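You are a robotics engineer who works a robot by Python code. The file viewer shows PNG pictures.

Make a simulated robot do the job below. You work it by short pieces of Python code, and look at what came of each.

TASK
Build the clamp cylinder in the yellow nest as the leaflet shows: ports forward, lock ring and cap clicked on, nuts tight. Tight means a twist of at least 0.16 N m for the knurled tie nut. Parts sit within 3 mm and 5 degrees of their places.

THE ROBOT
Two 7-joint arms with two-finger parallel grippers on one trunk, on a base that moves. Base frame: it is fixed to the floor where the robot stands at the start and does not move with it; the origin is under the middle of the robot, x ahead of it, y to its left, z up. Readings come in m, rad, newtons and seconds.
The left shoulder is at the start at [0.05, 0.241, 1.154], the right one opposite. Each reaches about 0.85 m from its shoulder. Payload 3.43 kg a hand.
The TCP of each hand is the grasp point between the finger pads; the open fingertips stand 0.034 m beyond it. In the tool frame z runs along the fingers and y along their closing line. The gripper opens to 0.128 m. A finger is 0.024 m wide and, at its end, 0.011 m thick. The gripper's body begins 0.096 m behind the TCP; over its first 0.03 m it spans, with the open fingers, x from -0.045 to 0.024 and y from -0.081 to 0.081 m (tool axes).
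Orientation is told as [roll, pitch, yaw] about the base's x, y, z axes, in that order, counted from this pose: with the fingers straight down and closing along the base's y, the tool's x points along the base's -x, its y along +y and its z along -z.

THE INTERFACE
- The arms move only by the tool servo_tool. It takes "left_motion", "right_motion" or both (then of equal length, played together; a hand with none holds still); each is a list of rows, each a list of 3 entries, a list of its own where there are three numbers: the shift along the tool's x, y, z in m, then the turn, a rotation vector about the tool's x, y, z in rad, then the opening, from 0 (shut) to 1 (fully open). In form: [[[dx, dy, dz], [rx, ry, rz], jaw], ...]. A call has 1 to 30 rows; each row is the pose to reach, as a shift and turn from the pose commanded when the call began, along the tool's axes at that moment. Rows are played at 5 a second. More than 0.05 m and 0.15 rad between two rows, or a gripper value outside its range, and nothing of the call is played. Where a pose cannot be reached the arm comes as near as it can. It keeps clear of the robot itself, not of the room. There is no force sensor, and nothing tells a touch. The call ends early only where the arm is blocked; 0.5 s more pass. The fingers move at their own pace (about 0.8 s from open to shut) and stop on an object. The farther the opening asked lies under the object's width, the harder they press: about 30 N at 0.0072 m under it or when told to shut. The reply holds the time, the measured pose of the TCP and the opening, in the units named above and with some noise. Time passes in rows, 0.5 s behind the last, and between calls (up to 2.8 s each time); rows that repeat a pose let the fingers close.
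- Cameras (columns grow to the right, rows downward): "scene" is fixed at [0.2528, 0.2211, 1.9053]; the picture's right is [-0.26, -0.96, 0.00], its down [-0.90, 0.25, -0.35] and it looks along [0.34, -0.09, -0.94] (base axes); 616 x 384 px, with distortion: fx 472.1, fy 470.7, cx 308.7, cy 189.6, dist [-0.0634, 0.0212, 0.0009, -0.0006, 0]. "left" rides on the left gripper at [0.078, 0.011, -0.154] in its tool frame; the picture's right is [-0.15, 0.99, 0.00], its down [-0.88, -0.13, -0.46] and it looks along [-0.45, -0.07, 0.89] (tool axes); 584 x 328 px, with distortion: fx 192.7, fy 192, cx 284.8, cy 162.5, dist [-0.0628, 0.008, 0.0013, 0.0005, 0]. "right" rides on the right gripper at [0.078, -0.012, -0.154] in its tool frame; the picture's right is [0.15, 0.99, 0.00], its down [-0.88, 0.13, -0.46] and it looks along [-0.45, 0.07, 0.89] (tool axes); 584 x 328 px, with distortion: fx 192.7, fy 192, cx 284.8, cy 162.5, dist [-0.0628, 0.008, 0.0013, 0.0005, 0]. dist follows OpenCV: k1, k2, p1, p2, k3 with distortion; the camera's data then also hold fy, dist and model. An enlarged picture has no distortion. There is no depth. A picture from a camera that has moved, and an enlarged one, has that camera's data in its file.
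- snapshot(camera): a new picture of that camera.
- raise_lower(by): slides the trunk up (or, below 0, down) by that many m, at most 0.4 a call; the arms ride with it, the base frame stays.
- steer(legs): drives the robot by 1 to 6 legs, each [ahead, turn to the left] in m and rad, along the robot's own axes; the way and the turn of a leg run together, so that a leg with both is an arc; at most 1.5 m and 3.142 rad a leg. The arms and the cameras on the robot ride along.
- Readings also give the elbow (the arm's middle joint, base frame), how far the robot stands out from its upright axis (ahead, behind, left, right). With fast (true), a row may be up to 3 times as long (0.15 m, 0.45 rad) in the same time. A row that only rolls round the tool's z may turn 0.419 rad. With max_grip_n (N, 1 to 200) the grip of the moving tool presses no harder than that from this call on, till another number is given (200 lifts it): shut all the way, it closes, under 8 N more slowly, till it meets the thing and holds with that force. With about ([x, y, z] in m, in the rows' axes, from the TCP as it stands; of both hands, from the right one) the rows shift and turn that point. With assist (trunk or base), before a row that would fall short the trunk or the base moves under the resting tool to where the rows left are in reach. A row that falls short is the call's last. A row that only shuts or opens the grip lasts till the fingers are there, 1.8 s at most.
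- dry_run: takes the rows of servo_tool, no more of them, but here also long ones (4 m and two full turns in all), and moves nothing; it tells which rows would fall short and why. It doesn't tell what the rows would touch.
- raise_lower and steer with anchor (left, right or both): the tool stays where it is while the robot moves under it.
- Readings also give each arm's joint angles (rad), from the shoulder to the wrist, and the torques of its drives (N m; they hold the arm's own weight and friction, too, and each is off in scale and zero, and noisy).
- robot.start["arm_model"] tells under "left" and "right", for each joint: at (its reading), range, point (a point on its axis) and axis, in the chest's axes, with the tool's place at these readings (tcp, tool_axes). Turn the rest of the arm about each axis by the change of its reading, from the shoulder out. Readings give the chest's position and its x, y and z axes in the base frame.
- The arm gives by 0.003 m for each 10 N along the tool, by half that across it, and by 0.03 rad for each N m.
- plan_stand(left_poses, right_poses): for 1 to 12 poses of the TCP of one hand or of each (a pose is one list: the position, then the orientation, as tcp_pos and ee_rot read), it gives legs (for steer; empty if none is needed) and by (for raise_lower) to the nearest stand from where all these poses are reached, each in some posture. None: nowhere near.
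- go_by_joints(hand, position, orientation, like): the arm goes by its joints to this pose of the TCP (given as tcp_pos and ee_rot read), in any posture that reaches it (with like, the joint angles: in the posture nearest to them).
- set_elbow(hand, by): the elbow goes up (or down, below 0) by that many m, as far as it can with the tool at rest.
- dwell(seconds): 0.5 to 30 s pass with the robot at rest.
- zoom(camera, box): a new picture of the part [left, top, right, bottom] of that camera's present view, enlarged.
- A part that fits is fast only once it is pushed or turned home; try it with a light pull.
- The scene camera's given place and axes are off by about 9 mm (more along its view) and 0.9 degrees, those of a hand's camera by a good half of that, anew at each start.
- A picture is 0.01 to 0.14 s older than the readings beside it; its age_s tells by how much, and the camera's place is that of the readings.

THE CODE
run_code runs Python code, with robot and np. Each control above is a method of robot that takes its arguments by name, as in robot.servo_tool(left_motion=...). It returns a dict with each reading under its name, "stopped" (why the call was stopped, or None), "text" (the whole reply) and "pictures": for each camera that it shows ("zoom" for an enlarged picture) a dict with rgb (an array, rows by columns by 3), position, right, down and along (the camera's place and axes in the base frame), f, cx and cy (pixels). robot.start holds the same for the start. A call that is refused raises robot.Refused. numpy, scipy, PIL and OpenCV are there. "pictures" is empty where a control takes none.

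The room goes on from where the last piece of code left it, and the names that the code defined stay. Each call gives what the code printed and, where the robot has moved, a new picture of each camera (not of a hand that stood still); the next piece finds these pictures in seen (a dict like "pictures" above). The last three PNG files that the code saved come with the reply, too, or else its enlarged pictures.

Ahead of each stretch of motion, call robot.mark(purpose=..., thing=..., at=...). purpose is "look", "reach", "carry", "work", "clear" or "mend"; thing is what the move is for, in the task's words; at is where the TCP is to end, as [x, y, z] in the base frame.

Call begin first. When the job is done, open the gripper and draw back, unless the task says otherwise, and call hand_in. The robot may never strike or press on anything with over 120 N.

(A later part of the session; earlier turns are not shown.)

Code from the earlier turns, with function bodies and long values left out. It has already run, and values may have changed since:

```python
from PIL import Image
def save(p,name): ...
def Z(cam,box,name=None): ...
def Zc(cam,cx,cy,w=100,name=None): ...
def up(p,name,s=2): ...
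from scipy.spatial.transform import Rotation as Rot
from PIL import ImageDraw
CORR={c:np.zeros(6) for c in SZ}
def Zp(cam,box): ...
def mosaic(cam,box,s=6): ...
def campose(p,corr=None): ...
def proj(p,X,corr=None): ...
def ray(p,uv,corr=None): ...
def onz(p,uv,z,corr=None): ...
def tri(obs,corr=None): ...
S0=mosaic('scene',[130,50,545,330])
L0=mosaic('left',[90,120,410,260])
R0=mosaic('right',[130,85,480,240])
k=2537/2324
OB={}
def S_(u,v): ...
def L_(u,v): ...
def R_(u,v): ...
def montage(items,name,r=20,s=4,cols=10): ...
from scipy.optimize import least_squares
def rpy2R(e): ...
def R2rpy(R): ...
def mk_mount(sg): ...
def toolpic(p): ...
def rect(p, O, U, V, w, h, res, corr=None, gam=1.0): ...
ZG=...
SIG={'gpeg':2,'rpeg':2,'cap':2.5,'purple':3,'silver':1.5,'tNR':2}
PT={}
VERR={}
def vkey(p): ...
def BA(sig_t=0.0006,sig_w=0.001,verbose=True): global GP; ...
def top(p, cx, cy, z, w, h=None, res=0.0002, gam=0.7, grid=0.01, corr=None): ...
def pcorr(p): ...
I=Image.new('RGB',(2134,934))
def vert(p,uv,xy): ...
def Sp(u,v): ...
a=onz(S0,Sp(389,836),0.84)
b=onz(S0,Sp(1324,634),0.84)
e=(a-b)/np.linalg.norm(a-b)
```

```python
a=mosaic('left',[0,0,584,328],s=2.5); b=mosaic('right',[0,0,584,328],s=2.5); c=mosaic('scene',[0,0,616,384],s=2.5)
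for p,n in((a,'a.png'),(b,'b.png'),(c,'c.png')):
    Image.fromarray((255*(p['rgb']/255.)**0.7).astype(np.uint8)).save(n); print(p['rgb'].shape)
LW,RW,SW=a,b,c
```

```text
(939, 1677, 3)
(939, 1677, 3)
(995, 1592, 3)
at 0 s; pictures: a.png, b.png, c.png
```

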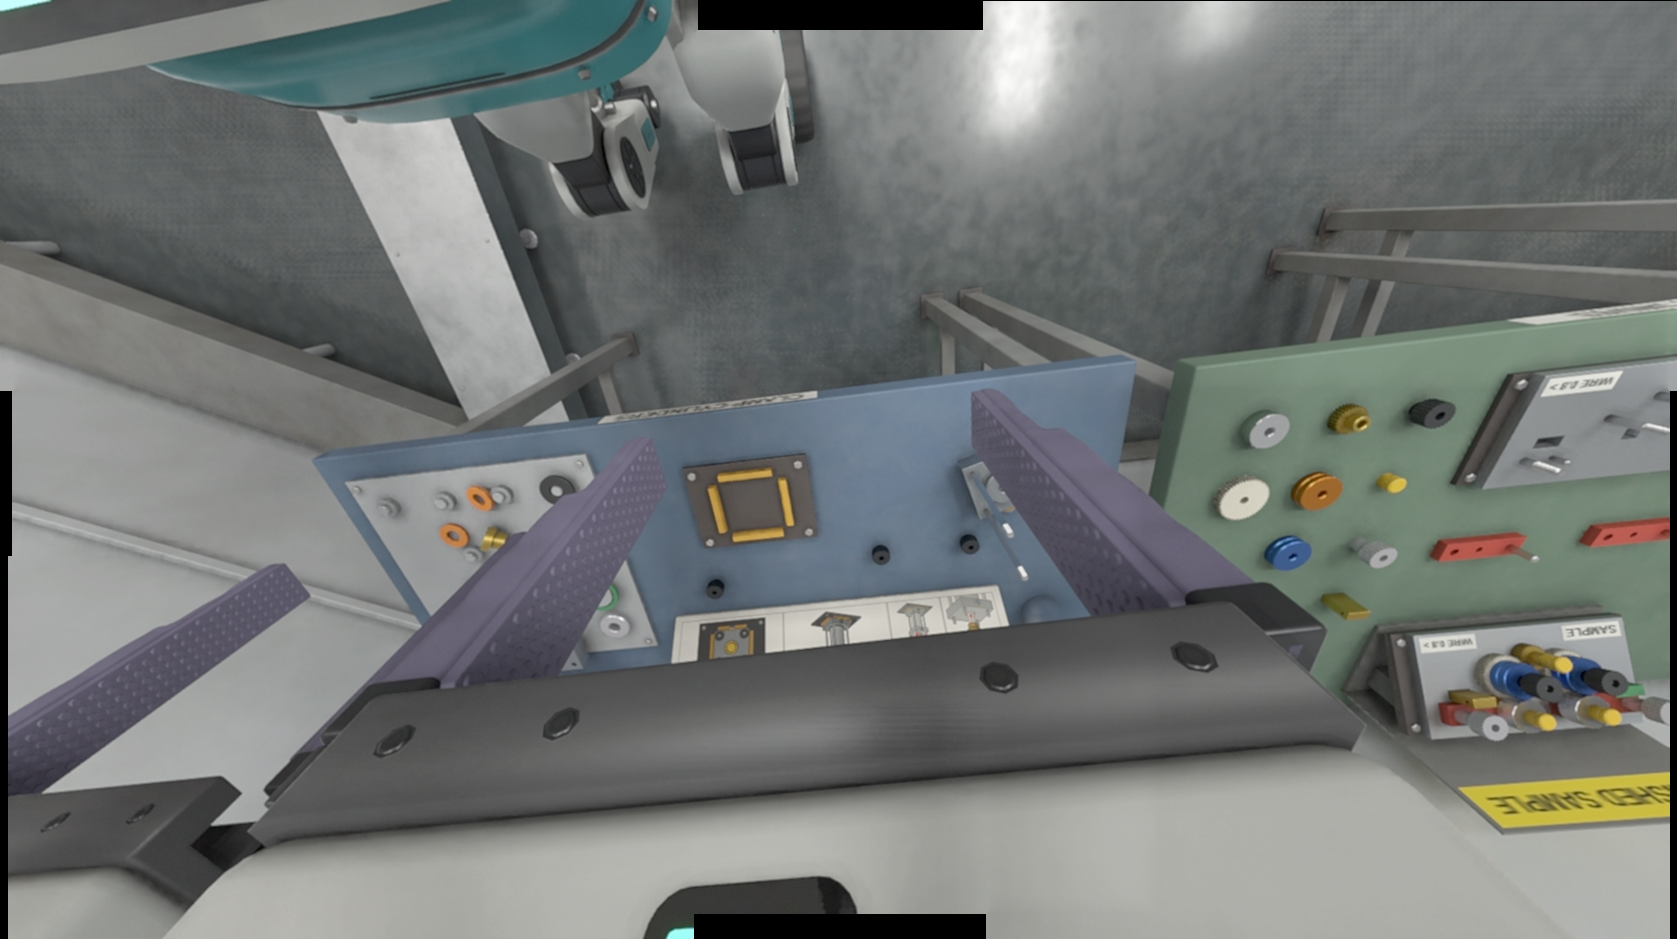

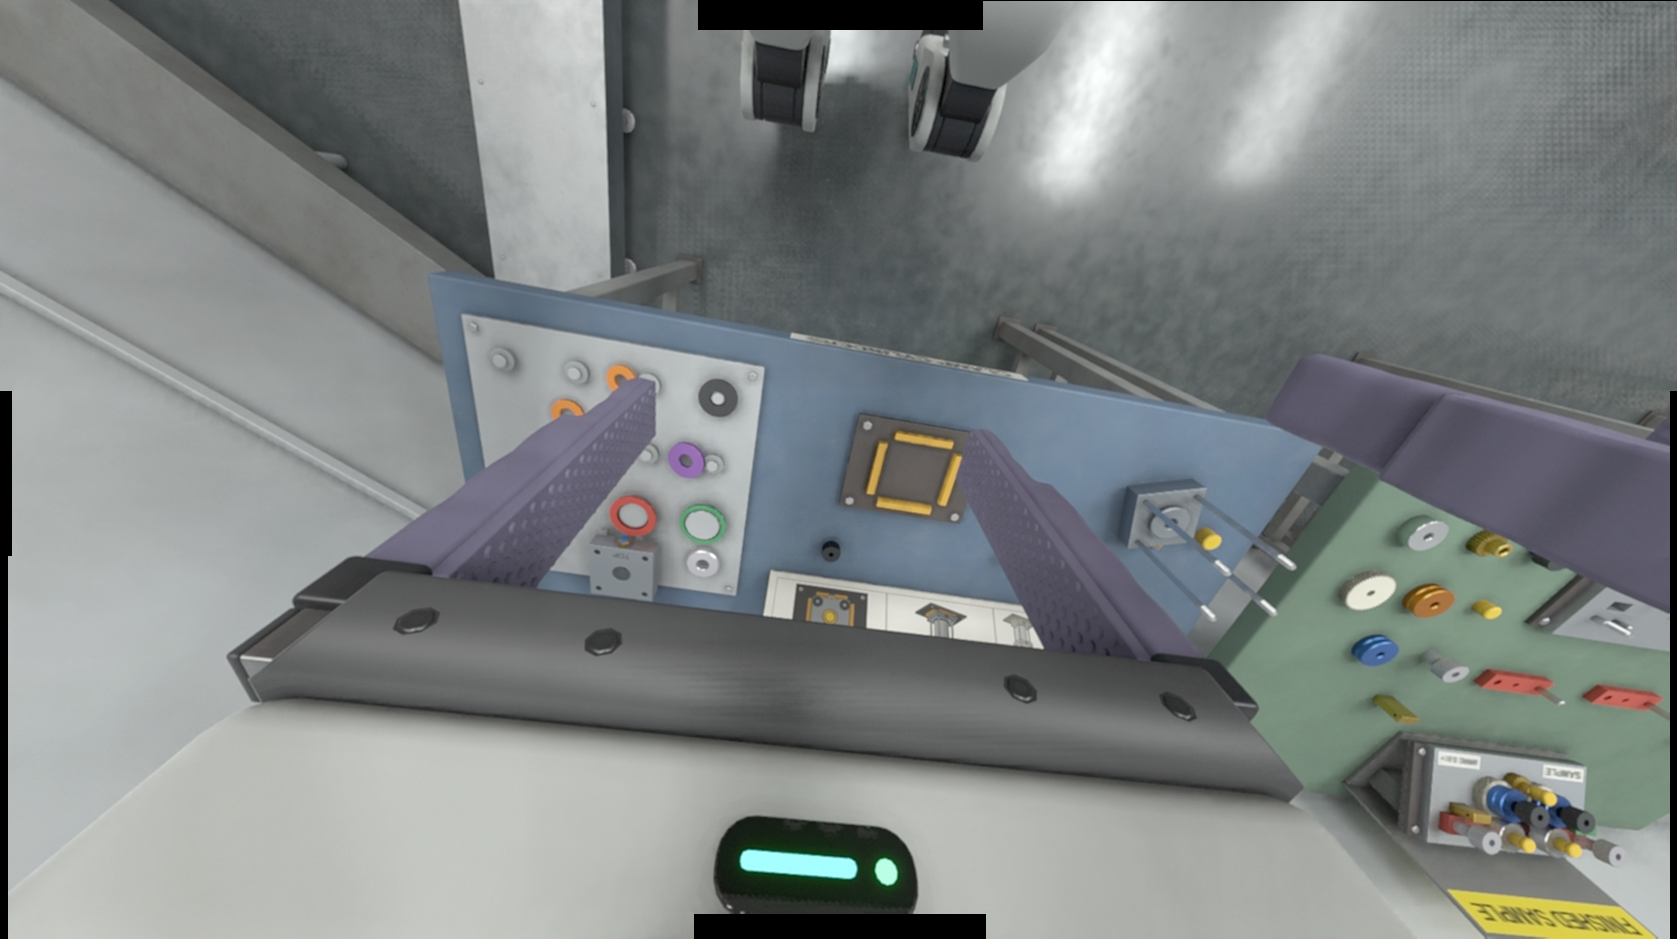

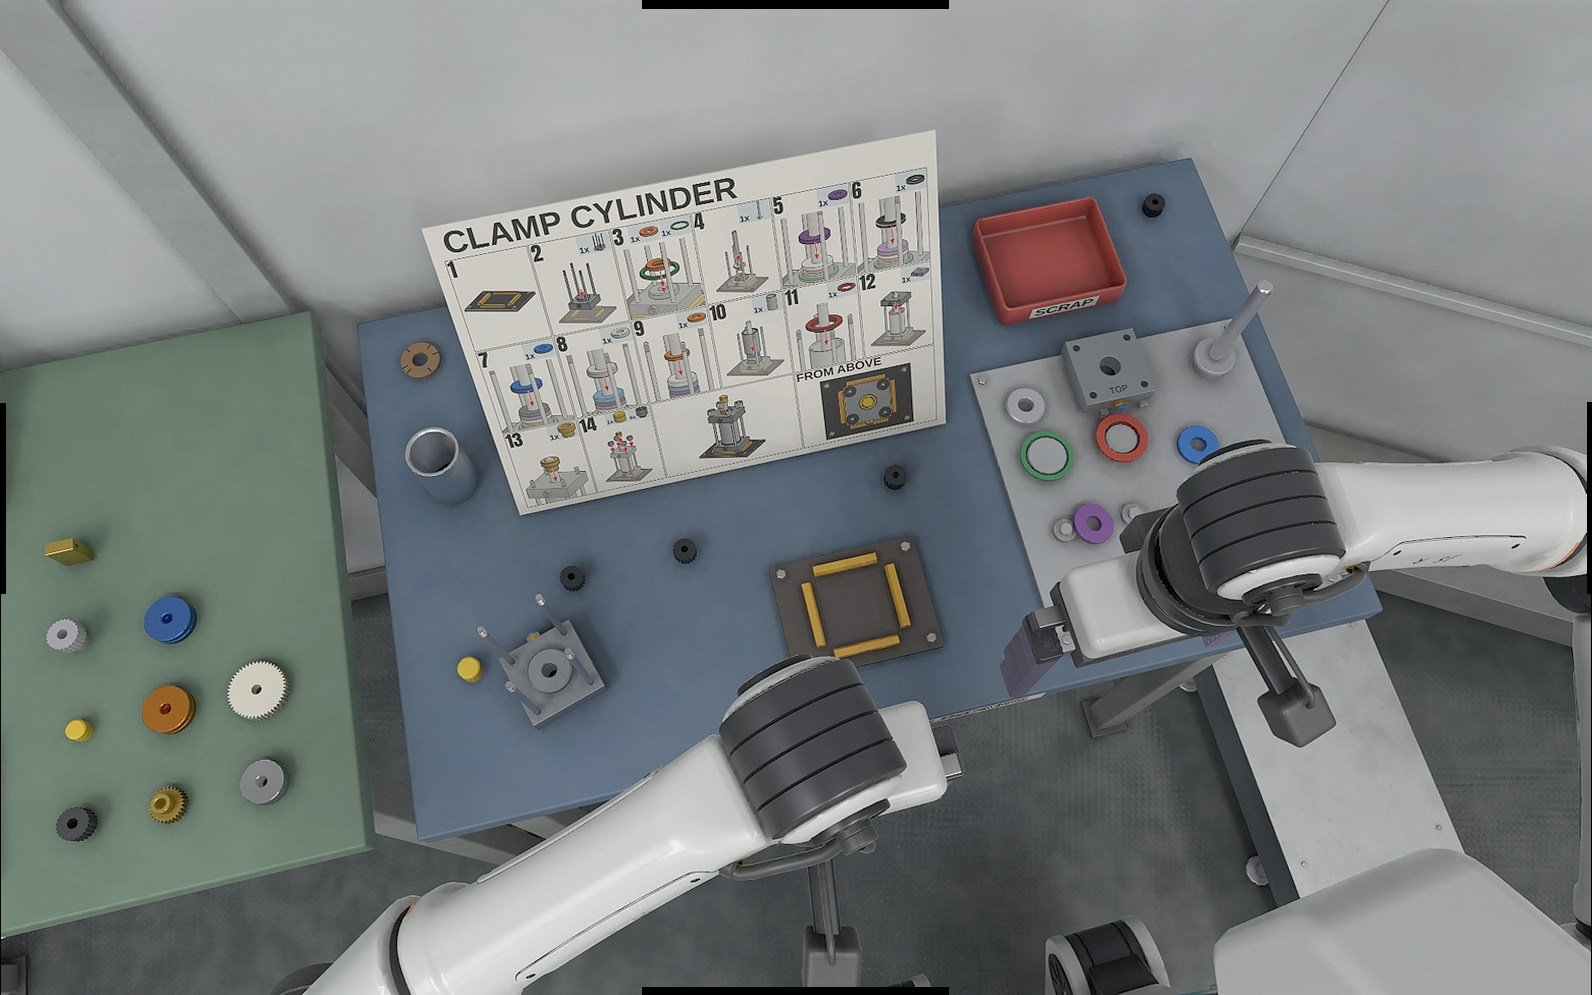

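```python
print('kneeL',tri([(LW,(762,189)),(RW,(945,157))]))
print('kneeR',tri([(LW,(607,213)),(RW,(778,126)),(SW,(1100,928))]))
for uv in[(400,121),(520,105),(620,80),(250,97),(100,72),(0,82)]:
    o,d=ray(LW,uv); print(uv,[np.round(o+d*(z-o[2])/d[2],3) for z in(0.75,0.85,1.0,1.1)])
for uv in[(1200,992),(1220,940),(1440,852)]:
    o,d=ray(SW,uv); print('S',uv,[np.round(o+d*(z-o[2])/d[2],3) for z in(0.85,1.0,1.2,1.4,1.5)])
print('legs',onz(LW,(627,345),0),onz(LW,(935,305),0),onz(SW,(1100,715),0),'plinth',onz(SW,(1258,870),0),onz(SW,(1290,880),0.1))
AM=robot.start['arm_model']
def FK(h,q):
    m=AM[h]; T=np.eye(4); pts=[]; axs=[]
    for i in range(7):
        a=np.array(m['axis'][i]); a=a/np.linalg.norm(a); p=np.array(m['point'][i])
        pts.append(T[:3,:3]@p+T[:3,3]); axs.append(T[:3,:3]@a)
        R=Rot.from_rotvec(a*(q[i]-m['at'][i])).as_matrix(); G=np.eye(4); G[:3,:3]=R; G[:3,3]=p-R@p; T=T@G
    return T[:3,:3]@np.array(m['tcp'])+T[:3,3], T[:3,:3]@np.array(m['tool_axes']).T, np.array(pts), np.array(axs)
def IK(h,p,R,q0,chest,margin=0.03,w=0.003):
    rg=np.array(AM[h]['range']); lo=rg[:,0]+margin; hi=rg[:,1]-margin
    q0=np.clip(q0,lo+1e-4,hi-1e-4)
    def f(q):
        pp,RR,_,_=FK(h,q); return np.concatenate([pp+chest-p,0.2*Rot.from_matrix(RR@R.T).as_rotvec(),w*(q-q0)])
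    s=least_squares(f,q0,bounds=(lo,hi)); return s.x,np.linalg.norm(s.fun[:6])
def RY(yaw,pitch=0,roll=0): return rpy2R([roll,pitch,yaw])
D=np.radians
for bx in(0.1,0.15,0.2):
    ch=np.array([bx,0,1.153]); print('bx',bx)
    for h,n,p,R in[('left','base',[0.521,0.37,0.885],RY(D(16-90))),('left','base2',[0.521,0.37,0.885],RY(D(16))),('left','base3',[0.521,0.37,0.885],RY(D(16-180))),('left','nest',[0.517,0.088,0.89],RY(D(88))),('left','nest0',[0.517,0.088,0.89],RY(0)),('left','nesthi',[0.517,0.088,1.08],RY(0)),('left','tube',[0.734,0.431,0.92],RY(0)),
        ('right','nest',[0.517,0.088,0.89],RY(0)),('right','nesthi',[0.517,0.088,1.08],RY(0)),('right','nesthi90',[0.517,0.088,1.08],RY(D(90))),('right','rod',[0.67,-0.327,0.97],RY(0)),('right','orange',[0.46,-0.216,0.88],RY(D(90),D(20))),('right','orange-',[0.46,-0.216,0.88],RY(D(-90),D(-20))),('right','nutD',[0.857,-0.334,0.876],RY(0))]:
        q,e=IK(h,np.array(p),R,np.array(AM[h]['at']),ch); print(' ',h,n,np.round(q,2),round(e,4))
```

```text
kneeL (array([0.1781, 0.1255, 0.4327]), [0.0012122610291951906, 0.0012122610291952452])
kneeR (array([ 0.1749, -0.1326,  0.4339]), [0.0016282564307500008, 0.005701541282548062, 0.005170613386222955])
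(400, 121) [array([ 0.092, -0.184,  0.75 ]), array([ 0.118, -0.116,  0.85 ]), array([ 0.157, -0.014,  1.   ]), array([0.183, 0.054, 1.1  ])]
(520, 105) [array([ 0.097, -0.063,  0.75 ]), array([ 0.122, -0.016,  0.85 ]), array([0.16 , 0.054, 1.   ]), array([0.185, 0.101, 1.1  ])]
(620, 80) [array([0.092, 0.039, 0.75 ]), array([0.118, 0.068, 0.85 ]), array([0.157, 0.112, 1.   ]), array([0.183, 0.142, 1.1  ])]
(250, 97) [array([ 0.054, -0.316,  0.75 ]), array([ 0.086, -0.225,  0.85 ]), array([ 0.135, -0.089,  1.   ]), array([0.168, 0.002, 1.1  ])]
(100, 72) [array([ 0.016, -0.442,  0.75 ]), array([ 0.055, -0.33 ,  0.85 ]), array([ 0.114, -0.16 ,  1.   ]), array([ 0.153, -0.048,  1.1  ])]
(0, 82) [array([ 0.009, -0.542,  0.75 ]), array([ 0.049, -0.412,  0.85 ]), array([ 0.11 , -0.217,  1.   ]), array([ 0.15 , -0.087,  1.1  ])]
S (1200, 992) [array([ 0.126, -0.099,  0.85 ]), array([ 0.144, -0.053,  1.   ]), array([0.167, 0.008, 1.2  ]), array([0.191, 0.068, 1.4  ]), array([0.202, 0.099, 1.5  ])]
S (1220, 940) [array([ 0.159, -0.13 ,  0.85 ]), array([ 0.172, -0.08 ,  1.   ]), array([ 0.189, -0.013,  1.2  ]), array([0.207, 0.053, 1.4  ]), array([0.215, 0.087, 1.5  ])]
S (1440, 852) [array([ 0.178, -0.34 ,  0.85 ]), array([ 0.188, -0.26 ,  1.   ]), array([ 0.202, -0.154,  1.2  ]), array([ 0.216, -0.047,  1.4  ]), array([0.222, 0.006, 1.5  ])]
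legs [ 0.4529 -0.3522  0.    ] [0.471  0.4828 0.    ] [ 0.4532 -0.3521  0.    ] plinth [ 0.1662 -0.5075  0.    ] [ 0.1458 -0.5092  0.1   ]
bx 0.1
  left base [ 2.18  0.97 -2.54  2.2  -1.89  1.16 -2.97] 0.0929
  left base2 [ 1.6   1.25 -1.71  1.87 -1.59  1.46 -2.24] 0.0001
  left base3 [ 2.    0.21 -2.54  2.48 -2.17  1.47 -2.97] 0.2531
  left nest [ 1.58  0.51 -1.67  1.85 -1.59  1.48 -0.26] 0.0001
  left nest0 [ 1.59  0.51 -1.68  1.85 -1.58  1.47 -1.8 ] 0.0
  left nesthi [ 1.91  0.47 -1.47  1.71 -1.23  1.77 -1.85] 0.0
  left tube [ 1.61  0.68 -1.65  0.78 -1.57  1.48 -2.97] 0.027
  right nest [ 1.51 -0.05 -1.59  1.39 -1.62  1.54 -1.7 ] 0.0
  right nesthi [ 1.83 -0.09 -1.36  1.24 -1.37  1.82 -1.75] 0.0
  right nesthi90 [ 1.69 -0.07 -1.19  1.48 -1.57  1.92 -2.97] 0.0495
  right rod [ 1.62  0.74 -1.48  1.18 -1.59  1.7  -2.7 ] 0.0001
  right orange [ 2.13  0.37 -2.4   2.24 -1.57  1.2  -2.97] 0.0348
  right orange- [ 1.43  0.71 -1.59  2.13 -1.78  1.88 -0.16] 0.0001
  right nutD [ 1.51  0.28 -1.67  0.36 -1.57  1.23 -2.97] 0.0722
bx 0.15
  left base [ 2.21  1.06 -2.54  2.33 -1.89  1.25 -2.97] 0.0858
  left base2 [ 1.61  1.38 -1.72  2.06 -1.62  1.47 -2.18] 0.0001
  left base3 [ 1.95  0.12 -2.54  2.48 -2.08  1.47 -2.97] 0.2404
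  left nest [ 1.56  0.55 -1.65  2.04 -1.62  1.5  -0.11] 0.0001
  left nest0 [ 1.58  0.54 -1.67  2.04 -1.61  1.49 -1.64] 0.0001
  left nesthi [ 1.93  0.52 -1.44  1.9  -1.17  1.75 -1.7 ] 0.0
  left tube [ 1.59  0.81 -1.6   0.96 -1.56  1.55 -2.97] 0.0061
  right nest [ 1.51 -0.03 -1.59  1.58 -1.63  1.55 -1.53] 0.0
  right nesthi [ 1.84 -0.06 -1.33  1.44 -1.33  1.82 -1.58] 0.0
  right nesthi90 [ 1.67 -0.1  -1.15  1.53 -1.52  1.98 -2.97] 0.0223
  right rod [ 1.6   0.89 -1.44  1.46 -1.57  1.72 -2.57] 0.0001
  right orange [ 2.02  0.51 -2.25  2.34 -1.58  1.36 -2.97] 0.0155
  right orange- [ 1.41  0.74 -1.6   2.3  -1.76  1.9  -0.  ] 0.0001
  right nutD [ 1.52  0.34 -1.65  0.44 -1.57  1.34 -2.97] 0.0419
bx 0.2
  left base [ 2.22  1.15 -2.54  2.46 -1.89  1.35 -2.97] 0.0799
  left base2 [ 1.62  1.53 -1.75  2.24 -1.64  1.48 -2.15] 0.0001
  left base3 [ 1.87  0.04 -2.54  2.48 -1.99  1.49 -2.97] 0.231
  left nest [ 1.53  0.56 -1.63  2.21 -1.65  1.53  0.05] 0.0002
  left nest0 [ 1.56  0.56 -1.66  2.21 -1.63  1.5  -1.48] 0.0001
  left nesthi [ 1.97  0.54 -1.41  2.06 -1.09  1.72 -1.56] 0.0
  left tube [ 1.64  0.98 -1.68  1.24 -1.52  1.54 -2.89] 0.0001
  right nest [ 1.5  -0.04 -1.6   1.74 -1.64  1.56 -1.37] 0.0
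  right nesthi [ 1.85 -0.06 -1.31  1.6  -1.28  1.79 -1.41] 0.0
  right nesthi90 [ 1.76 -0.09 -1.22  1.6  -1.36  1.89 -2.96] 0.0001
  right rod [ 1.58  1.03 -1.41  1.7  -1.55  1.73 -2.47] 0.0001
  right orange [ 1.54  0.72 -1.77  2.46 -1.69  1.79 -2.95] 0.0001
  right orange- [ 1.38  0.74 -1.62  2.46 -1.74  1.91  0.17] 0.0002
  right nutD [ 1.51  0.42 -1.61  0.56 -1.57  1.45 -2.97] 0.0132
at 0 s; pictures: none, as the robot has not moved
```

```python
def P2R(P): return rpy2R([P[5],P[4],P[3]])
CMD={'left':np.array([0.3190,0.1937,1.1780,0,0,0,0.128]),'right':np.array([0.3708,-0.0353,1.1500,0,0,0,0.128])}
def W(x,y,z,yaw=0,pitch=0,roll=0,jaw=None,v=0.22,r=0.04):
    return dict(P=np.array([x,y,z,D(yaw),D(pitch),D(roll),np.nan if jaw is None else jaw]),v=v,r=r)
def WP(P,v=0.22,r=0.04): return dict(P=np.array(P,float),v=v,r=r)
def plan(P0,wps,om=0.68,acc=0.5,nrows=None):
    pts=[np.array(P0,float)]; vs=[]; rs=[]
    for w in wps:
        P=w['P'].copy(); P=np.where(np.isnan(P),pts[-1],P); pts.append(P); vs.append(w['v']); rs.append(w['r'])
    dense=[pts[0]]; dv=[vs[0]]
    def line(a,b,v):
        for t in np.linspace(0,1,41)[1:]: dense.append(a+(b-a)*t); dv.append(v)
    cur=pts[0]
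    for i in range(1,len(pts)):
        if i==len(pts)-1 or rs[i-1]<=0: line(cur,pts[i],vs[i-1]); cur=pts[i]; continue
        l0=np.linalg.norm(pts[i][:3]-pts[i-1][:3]); l1=np.linalg.norm(pts[i+1][:3]-pts[i][:3])
        f0=min(0.5 if i>1 else 0.9,rs[i-1]/max(l0,1e-6)); f1=min(0.5 if i<len(pts)-2 else 0.9,rs[i-1]/max(l1,1e-6))
        a=pts[i]+(pts[i-1]-pts[i])*f0; b=pts[i]+(pts[i+1]-pts[i])*f1
        line(cur,a,vs[i-1])
        for t in np.linspace(0,1,31)[1:]: dense.append((1-t)**2*a+2*t*(1-t)*pts[i]+t*t*b); dv.append(vs[i-1]*(1-t)+vs[i]*t)
        cur=b
    X=np.array(dense); dv=np.array(dv)[1:]
    Rs=Rot.from_euler('xyz',X[:,[5,4,3]]); dth=(Rs[1:]*Rs[:-1].inv()).magnitude(); dp=np.linalg.norm(np.diff(X[:,:3],axis=0),axis=1)
    ds=np.maximum(np.maximum(dp,dth*0.3),1e-7)
    vm=np.minimum(ds/np.maximum(dp/dv,1e-9),ds/np.maximum(dth/om,1e-9)); vm=np.minimum(vm,0.25)
    vn=np.concatenate([[0],np.minimum(vm[1:],vm[:-1]),[0]])
    for i in range(1,len(vn)): vn[i]=min(vn[i],np.sqrt(vn[i-1]**2+2*acc*ds[i-1]))
    for i in range(len(vn)-2,-1,-1): vn[i]=min(vn[i],np.sqrt(vn[i+1]**2+2*acc*ds[i]))
    T=np.concatenate([[0],np.cumsum(2*ds/np.maximum(vn[1:]+vn[:-1],1e-6))])
    n=max(1,int(np.ceil(T[-1]/0.2-1e-6))); n=max(n,nrows or 0)
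    tt=np.arange(1,n+1)/n*T[-1]
    return np.array([np.interp(tt,T,X[:,j]) for j in range(7)]).T
def torows(P0,Ps):
    R0=P2R(P0); rows=[]; prev=np.zeros(3)
    for P in Ps:
        rv=Rot.from_matrix(R0.T@P2R(P)).as_rotvec(); a=np.linalg.norm(rv)
        if a>1e-9: rv=min([rv*(1+2*np.pi*kk/a) for kk in(-1,0,1)],key=lambda c:np.linalg.norm(c-prev))
        prev=rv
        rows.append([[float(v) for v in R0.T@(P[:3]-P0[:3])],[float(v) for v in rv],float(np.clip(P[6]/0.128,0,1))])
    return rows
def dry(h,wps,shift=0.0):
    Ps=[]; last=CMD[h]
    for w in wps:
        P=np.where(np.isnan(w['P']),last,w['P']); last=P; P=P.copy(); P[0]-=shift; Ps.append(P)
    return robot.dry_run(**{h+'_motion':torows(CMD[h],Ps)})['text']
for bx in(0.14,):
    print(dry('left',[W(0.521,0.37,1.03,16),W(0.521,0.37,0.885,16),W(0.521,0.37,0.93,16),W(0.517,0.23,0.93,97),W(0.517,0.0875,0.93,178.6),W(0.517,0.0875,0.89,178.6),W(0.517,0.0875,1.04,178.6),W(0.6,0.35,1.05,120),W(0.734,0.431,1.0,90),W(0.734,0.431,0.925,90),W(0.6,0.35,1.11,90),W(0.517,0.0875,1.11,90),W(0.517,0.0875,0.95,90)],bx))
    print(dry('right',[W(0.612,-0.131,0.95),W(0.612,-0.131,0.88),W(0.503,-0.27,0.88,20),W(0.671,-0.327,1.05),W(0.671,-0.327,0.96),W(0.535,-0.152,0.9,-90,-18),W(0.46,-0.216,0.88,-90,-22),W(0.46,-0.121,0.88),W(0.681,-0.216,0.885)],bx))
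```

```text
every row is in reach
every row is in reach
at 0 s; pictures: scene
```

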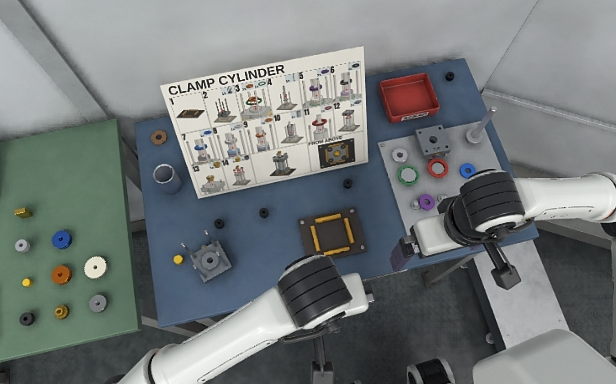

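```python
robot.mark(purpose='reach',thing='cylinder base with tie rods',at=[0.459,0.194,1.178])
r=robot.steer(legs=[[0.14,0.0]]); print(r['text']); LAST=r
for c in r['pictures']: print(c,{k_:v for k_,v in r['pictures'][c].items() if k_ in('position','right','down','along','age_s')})
```

```text
t: 1.6
left_tcp_pos: [0.462, 0.1932, 1.1785]
left_ee_rot: [0.0, -0.001, 0.001]
left_opening: 0.1279
left_joint angles: [2.101, 0.798, -1.279, 1.943, -0.923, 2.011, -1.789]
left_joint torques: [9.08, -2.35, 4.96, -3.53, 0.03, 0.1, -0.06]
left_elbow: [0.3903, 0.45, 1.2723]
right_tcp_pos: [0.5147, -0.035, 1.1505]
right_ee_rot: [0.0, -0.001, 0.0]
right_opening: 0.128
right_joint angles: [1.904, 0.269, -1.204, 1.634, -1.19, 1.981, -1.635]
right_joint torques: [13.82, 0.81, 5.75, -1.69, 0.18, 0.03, -0.1]
right_elbow: [0.4807, -0.3054, 1.2596]
trunk travel left (down, up): [-0.325, 0.076]
robot x, y, heading: [0.1421, -0.0009, 0.002]
stands out: [0.416, 0.28, 0.516, 0.37]
chest position: [0.1436, 0.0006, 1.1536]
chest axes: [[1.0, 0.0, -0.0005], [0.0, 1.0, 0.0], [0.0005, 0.0, 1.0]]
at 2 s; pictures: scene, right, left
```

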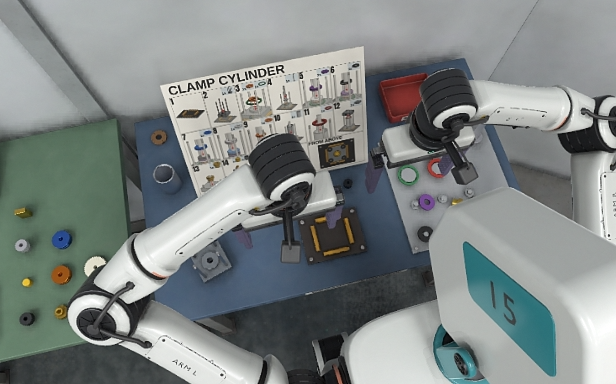

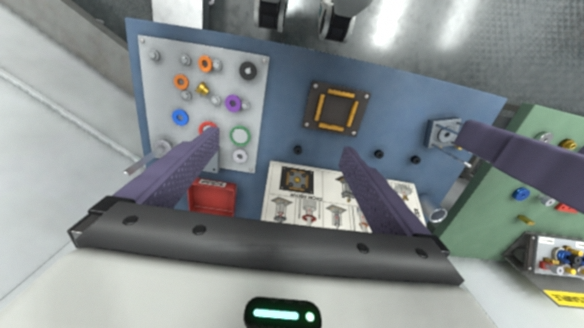

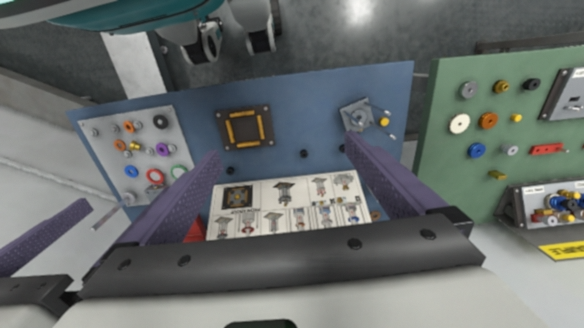

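```python
R1=mosaic('right',[120,20,480,200]); L1=mosaic('left',[70,90,410,240]); R1['tag']='R1'; L1['tag']='L1'
print({k_:v for k_,v in R1.items() if k_!='rgb'}); print({k_:v for k_,v in L1.items() if k_!='rgb'})
save(R1,'a.png'); save(L1,'b.png')
```

```text
{'position': array([ 0.4374, -0.0472,  1.3032]), 'right': array([-0.1441,  0.9896, -0.0011]), 'down': array([0.8811, 0.1288, 0.455 ]), 'along': array([ 0.4504,  0.0646, -0.8905]), 'f': 1156.1999999999998, 'cx': np.float64(1095.9737367436057), 'cy': np.float64(947.8823229100188), 'age_s': 0.029, 'cam': 'right', 'tag': 'R1'}
{'position': array([0.3856, 0.2045, 1.3315]), 'right': array([0.1466, 0.9892, 0.0012]), 'down': array([ 0.8811, -0.1311,  0.4545]), 'along': array([ 0.4497, -0.0656, -0.8907]), 'f': 1156.1999999999998, 'cx': np.float64(1407.9712024353119), 'cy': np.float64(486.6481582952815), 'age_s': 0.031, 'cam': 'left', 'tag': 'L1'}
at 2 s; pictures: none, as the robot has not moved
```

View /workdir/runs/start0/a.png

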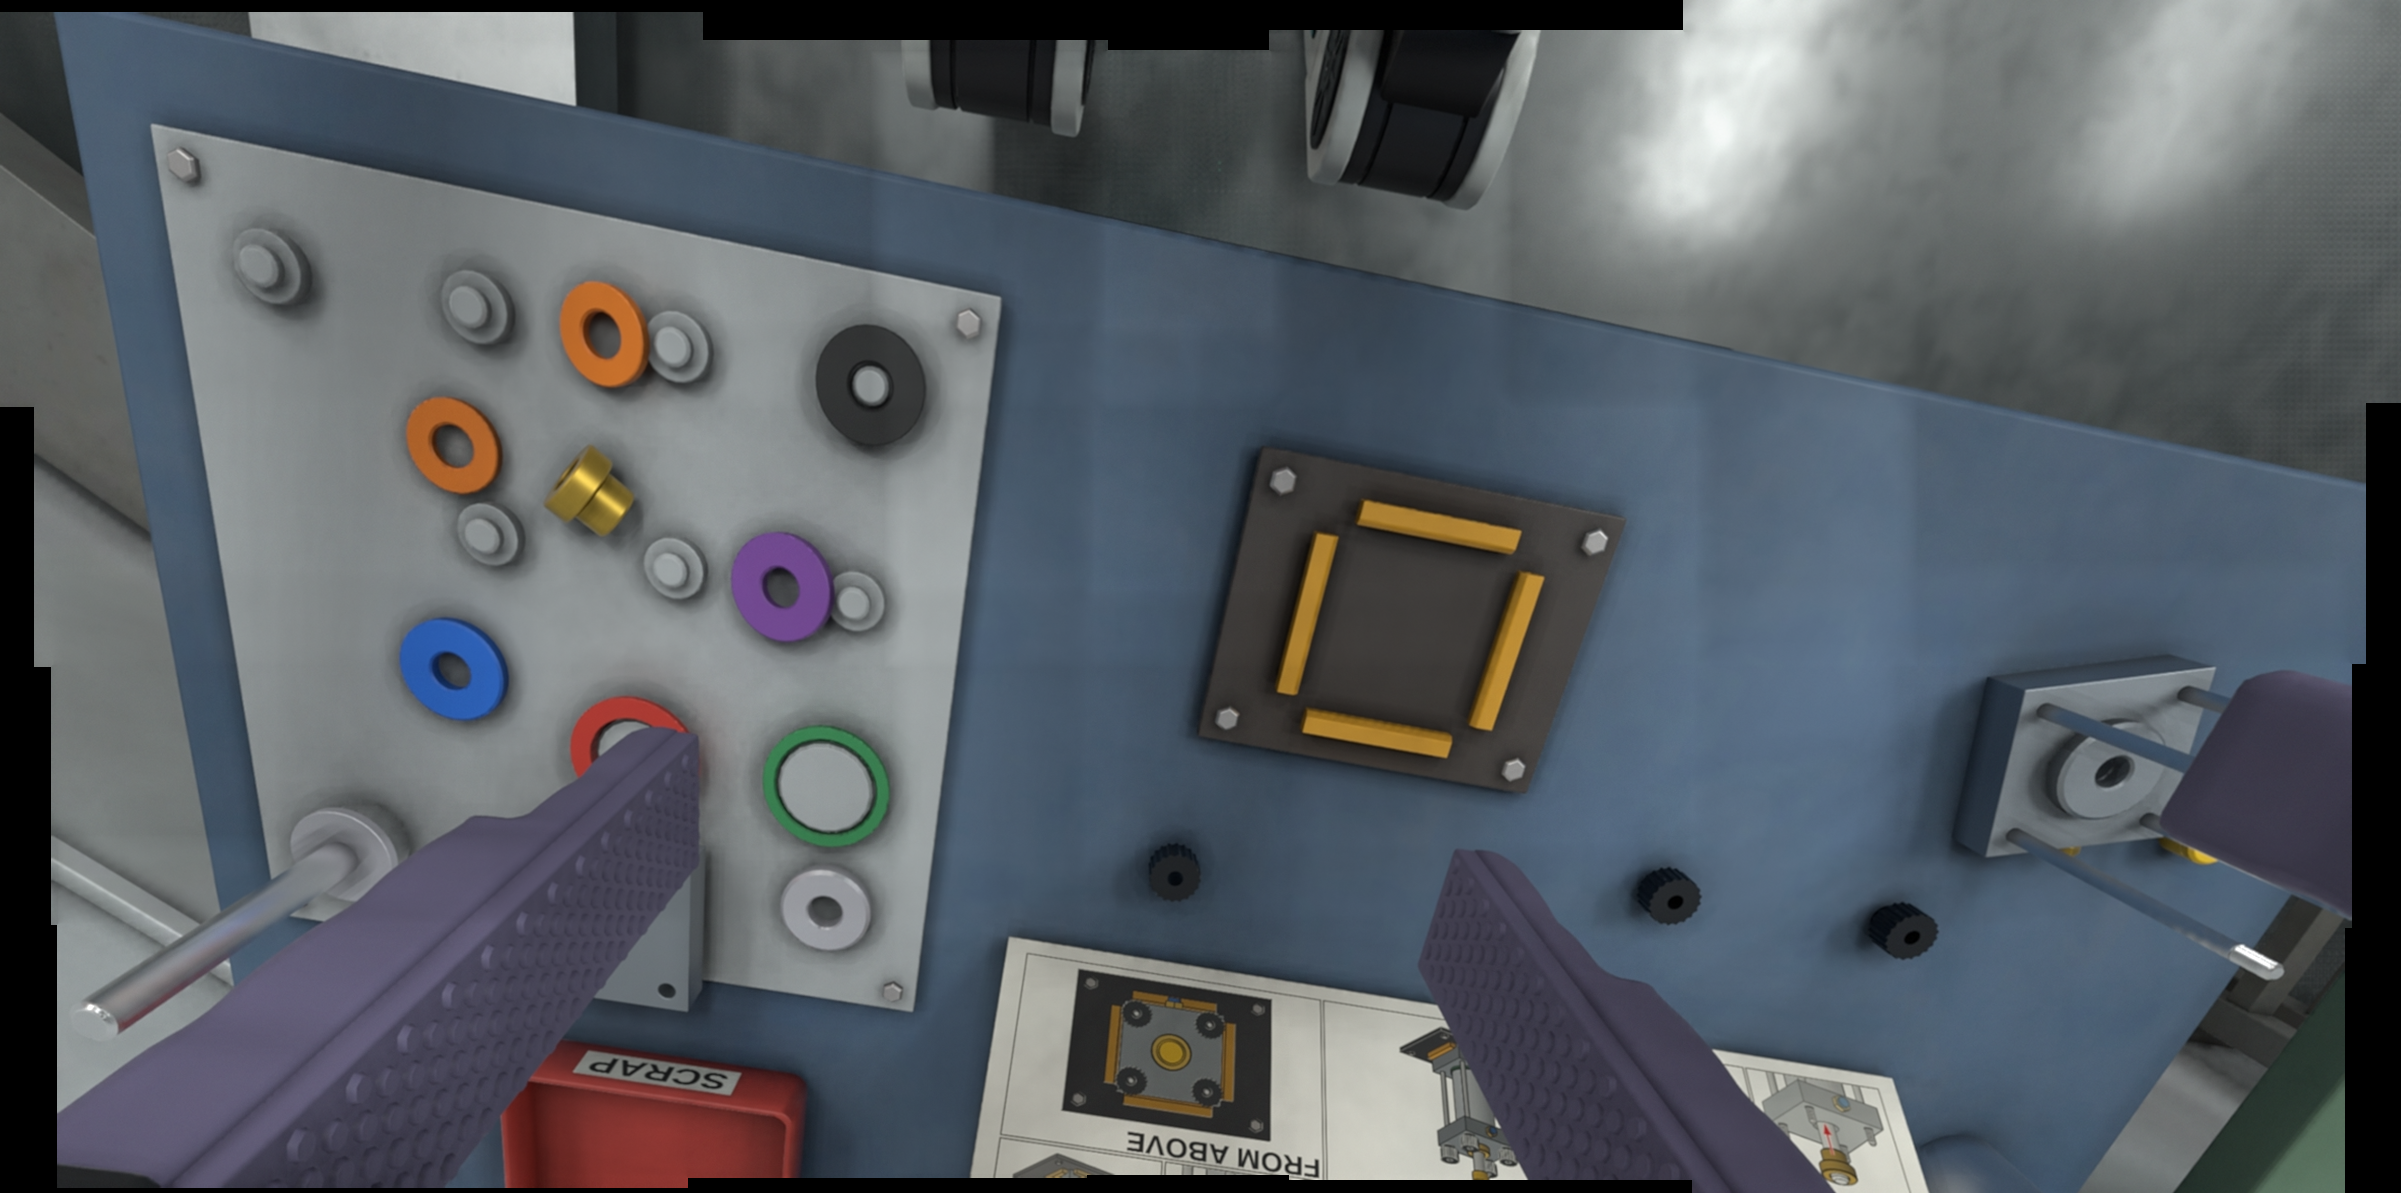

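View /workdir/runs/start0/b.png

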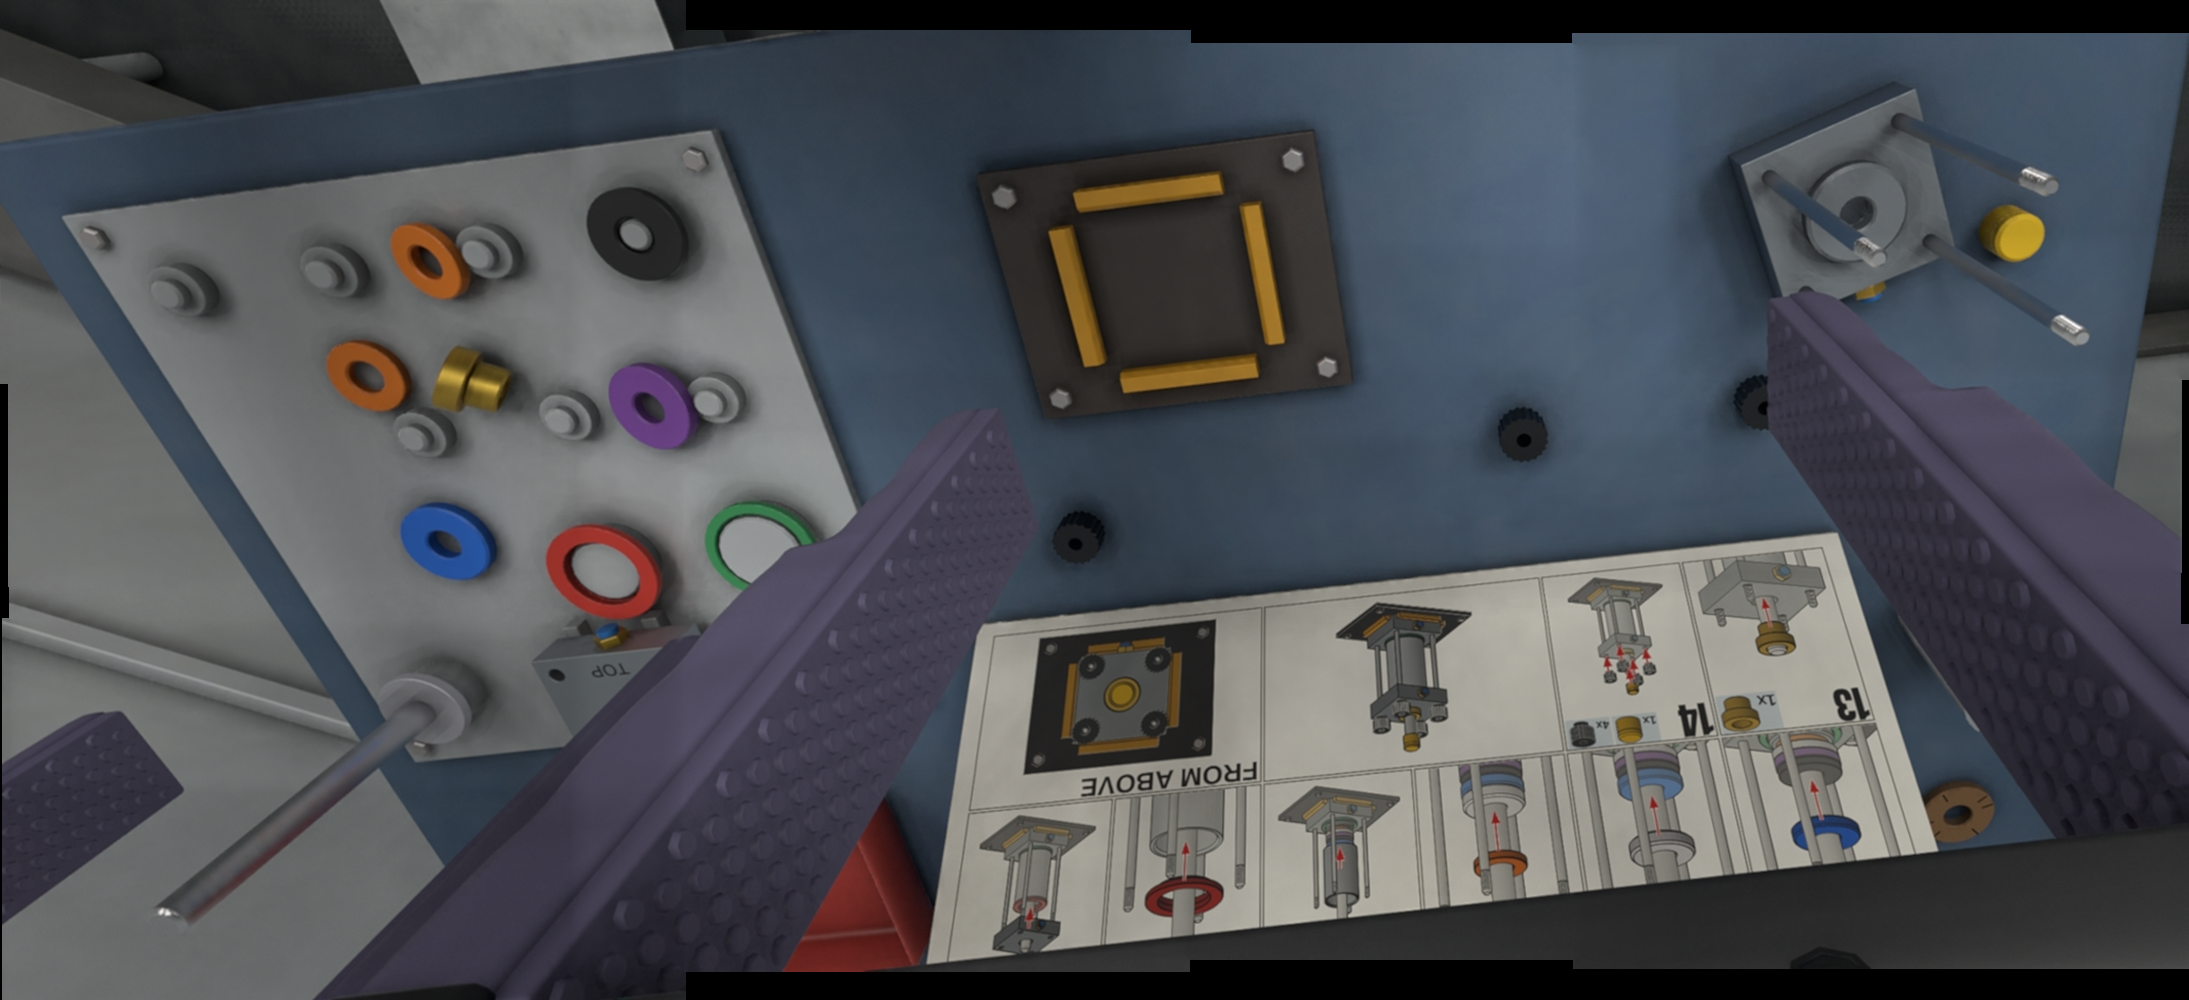

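```python
def add(p,d):
    for n,uv in d.items():
        OB.setdefault(n,[]); OB[n]=[o for o in OB[n] if o[0] is not p]+[(p,np.array(uv,float))]
        if n not in PT and len(OB[n])>1: PT[n]=tri(OB[n])[0]
S0['tag']='S0';L0['tag']='L0';R0['tag']='R0'
add(R1,dict(nNR=(1283,481),nNL=(1595,542),nFR=(1227,719),nFL=(1514,770),tNR=(182,165),tNL=(968,323),tFL=(892,993),nutC=(1175,879),nutB=(1675,902),nutA=(1912,937),hFL=(666,990),rFR=(2276,971),silver=(825,911),gpeg=(825,787),bpeg=(870,385),ptop=(96,1021),cNR=(1262,449),cNL=(1625,519),cFL=(1526,794),cFR=(1199,736),tcNR=(151,125),tcNL=(1001,297),tcFL=(913,1011),bNR=(2025,690),bNL=(2215,668),bFR=(1987,857)))
add(L1,dict(nNR=(1003,198),nNL=(1293,160),nFR=(1060,399),nFL=(1327,368),tNR=(93,238),tNL=(694,159),nutC=(1075,544),nutB=(1524,440),rNL=(2049,185),rFL=(2081,337),rNR=(1877,257),hNR=(557,674),rpeg=(605,570),bpeg=(635,235),cap=(2018,237),ptop=(170,913),cNR=(979,173),cNL=(1313,130),cFL=(1353,384),cFR=(1043,421),tcNR=(63,216),tcNL=(714,130),bNR=(1741,164),bNL=(1914,91)))
add(S0,dict(cNR=Sp(1320,1124),cFL=Sp(936,951),cFR=Sp(1254,881),tcFL=Sp(1379,527),ptop=Sp(2027,333),bNR=Sp(573,1211),bNL=Sp(418,1299),bFR=Sp(497,1068),bFL=Sp(342,1153)))
add(R0,dict(cNR=(1072,374),cFL=(1313,638),cFR=(1024,594),tcNR=(118,136),tcNL=(844,263),tcFL=(775,809),bNR=(1741,570),bNL=(1904,552),bFR=(1718,697)))
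add(L0,dict(cNR=(931,281),cNL=(1227,246),cFL=(1257,445),cFR=(984,473),tcNR=(123,315),tcNL=(700,247),tcFL=(871,706),bNR=(1604,283),bFR=(1647,402)))
del OB['bFL']
items=[(n+' '+p['tag'],p,uv) for n in OB for p,uv in OB[n] if p['tag'] in('R1','L1') or n[0] in 'cb' or n[:2] in('tc','pt')]
print(len(items)); montage(items,'a.png',r=16,s=4,cols=12)
```

```text
80
at 2 s; pictures: a.png
```

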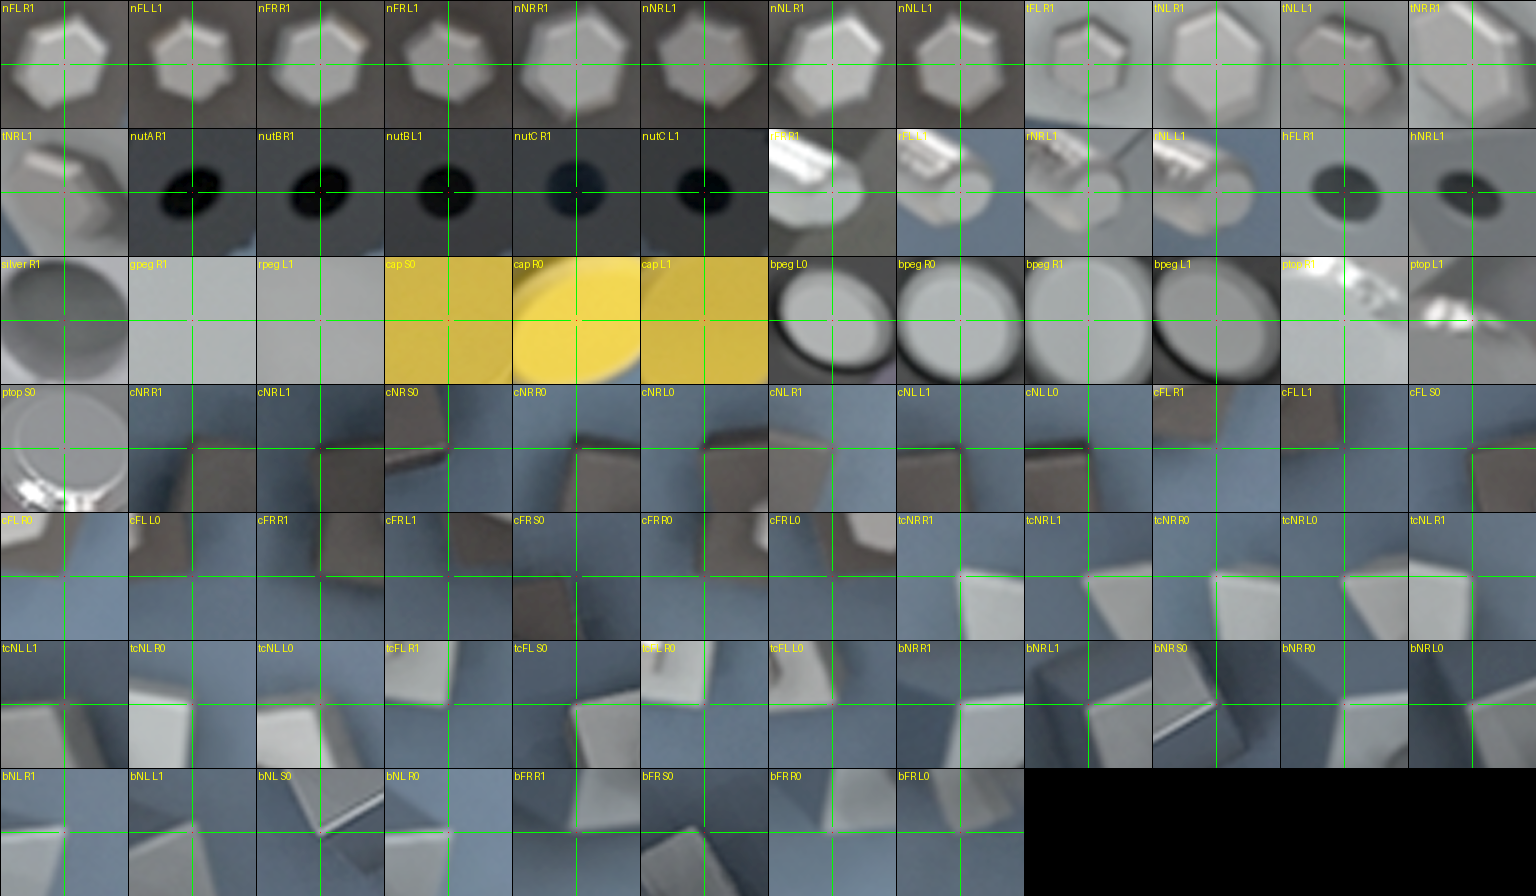

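```python
def nudge(n,tag,du,dv):
    OB[n]=[(p,uv+np.array([du,dv])) if p['tag']==tag else (p,uv) for p,uv in OB[n]]
for n in('cNR','cNL','cFL','cFR'): OB.pop(n); PT.pop(n,None)
nudge('tcNR','R1',-0.5,-1.5); nudge('tcNL','L1',-2,0.5); nudge('tcNL','L0',-1,1); nudge('bFR','S0',-2,-1); nudge('bNL','L1',0.5,-2); nudge('bNR','L1',-0.5,1); nudge('bFR','R0',-2,-0.5); nudge('bFR','R1',-1,-0.5); nudge('tcNR','R0',-1,-1)
nudge('rFL','L1',1.5,1); nudge('rNR','L1',2,1); nudge('rNL','L1',2,1); nudge('ptop','L1',0,4); nudge('ptop','S0',1.5,-2); nudge('ptop','R1',-1,2)
SIG.update(ptop=2.5,silver=2.5,rFR=1.5,rFL=1.5,rNR=1.5,rNL=1.5)
ZG['trayc']=['tcNR','tcNL','tcFL']; ZG['blk']=['bNR','bNL','bFR']
BA()
print(VERR)
```

```text
cost 38.4898655476766 348
scene [-0.0009  0.0011 -0.0006  0.0058  0.004  -0.013 ] sd [0.0029 0.0023 0.0028 0.0021 0.0026 0.0011]
left [ 0.0026 -0.0027  0.0048  0.0048  0.0053  0.0028] sd [0.0001 0.0002 0.0019 0.0008 0.0007 0.0007]
right [ 0.0035 -0.0001  0.0015 -0.0033  0.0016 -0.0101] sd [0.0001 0.0002 0.0019 0.0008 0.0006 0.0006]
GP [ 0.0234  0.0294 -0.1055  0.0535  0.0117  0.001 ] [0.0004 0.0003 0.0014 0.0006 0.0001 0.0006]
nFL [0.5622 0.1477 0.8461] [0.001  0.0005 0.002 ]
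nFR [0.5592 0.027  0.8461] [0.001  0.0005 0.002 ]
nNR [0.4687 0.029  0.8461] [0.0009 0.0005 0.002 ]
nNL [0.4716 0.1498 0.8461] [0.0009 0.0005 0.002 ]
tFL [ 0.707  -0.0971  0.8455] [0.0013 0.0007 0.0021]
tNL [ 0.4356 -0.0908  0.8455] [0.0009 0.0007 0.0021]
tNR [ 0.4295 -0.3513  0.8455] [0.001  0.0014 0.0021]
nutA [0.6053 0.3366 0.8564] [0.0011 0.0009 0.0021]
nutB [0.6052 0.2297 0.8564] [0.0011 0.0006 0.0021]
nutC [0.6273 0.0177 0.8564] [0.0011 0.0005 0.0021]
rFR [0.5529 0.3519 0.9782] [0.001  0.0009 0.002 ]
rFL [0.5388 0.4026 0.9782] [0.0011 0.001  0.002 ]
rNR [0.503  0.3377 0.9782] [0.001  0.0008 0.002 ]
rNL [0.4886 0.388  0.9782] [0.001 0.001 0.002]
hFL [ 0.7062 -0.1896  0.8711] [0.0014 0.0009 0.0021]
hFR [ 0.7052 -0.2417  0.8711] [0.0014 0.0011 0.0021]
hNL [ 0.6541 -0.1885  0.8711] [0.0013 0.0009 0.0021]
hNR [ 0.6527 -0.2407  0.8711] [0.0013 0.0011 0.0021]
silver [ 0.6678 -0.1281  0.8517] [0.002  0.0012 0.0032]
purple [ 0.5346 -0.1512  0.8514] [0.0027 0.0022 0.0065]
gpeg [ 0.6106 -0.1301  0.8538] [0.0019 0.0012 0.0038]
rpeg [ 0.6089 -0.2054  0.8558] [0.0015 0.0015 0.0029]
cap [0.5454 0.4424 0.8527] [0.0014 0.0016 0.0029]
bpeg [ 0.4598 -0.1212  0.8554] [0.0009 0.0007 0.0021]
ptop [ 0.6687 -0.3245  0.9941] [0.0017 0.0021 0.0026]
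tcNR [ 0.4195 -0.3609  0.8433] [0.0009 0.0014 0.0021]
tcNL [ 0.4261 -0.0802  0.8433] [0.0009 0.0006 0.0021]
tcFL [ 0.717  -0.0875  0.8433] [0.0014 0.0007 0.0021]
bNR [0.4974 0.3271 0.8591] [0.001  0.0008 0.0021]
bNL [0.4782 0.394  0.8591] [0.001  0.001  0.0021]
bFR [0.5645 0.3467 0.8591] [0.0011 0.0009 0.0021]
[('tNR', 'scene', 'S0', array([ 1.2, -2.1])), ('ptop', 'scene', 'S0', array([0.3, 2.5])), ('ptop', 'left', 'L1', array([2., 3.])), ('tp-1', 'left', '', array([ 2.9, -1.4])), ('tm-1', 'left', '', array([0.5, 2.3])), ('tm1', 'right', '', array([-1.4,  2.3]))]
{('left', np.float64(0.2417), np.float64(0.2053), np.float64(1.3323)): array([-0.    , -0.0005,  0.0003,  0.0012,  0.0002,  0.0006]), ('right', np.float64(0.2923), np.float64(-0.0479), np.float64(1.3038)): array([ 0.0001,  0.0003,  0.0003, -0.0001, -0.    ,  0.0002]), ('left', np.float64(0.3856), np.float64(0.2045), np.float64(1.3315)): array([-0.    ,  0.0001, -0.0002, -0.0001, -0.0011, -0.0018]), ('right', np.float64(0.4374), np.float64(-0.0472), np.float64(1.3032)): array([-0.0002,  0.0001, -0.0004, -0.0004,  0.0008,  0.0009])}
at 2 s; pictures: none, as the robot has not moved
```

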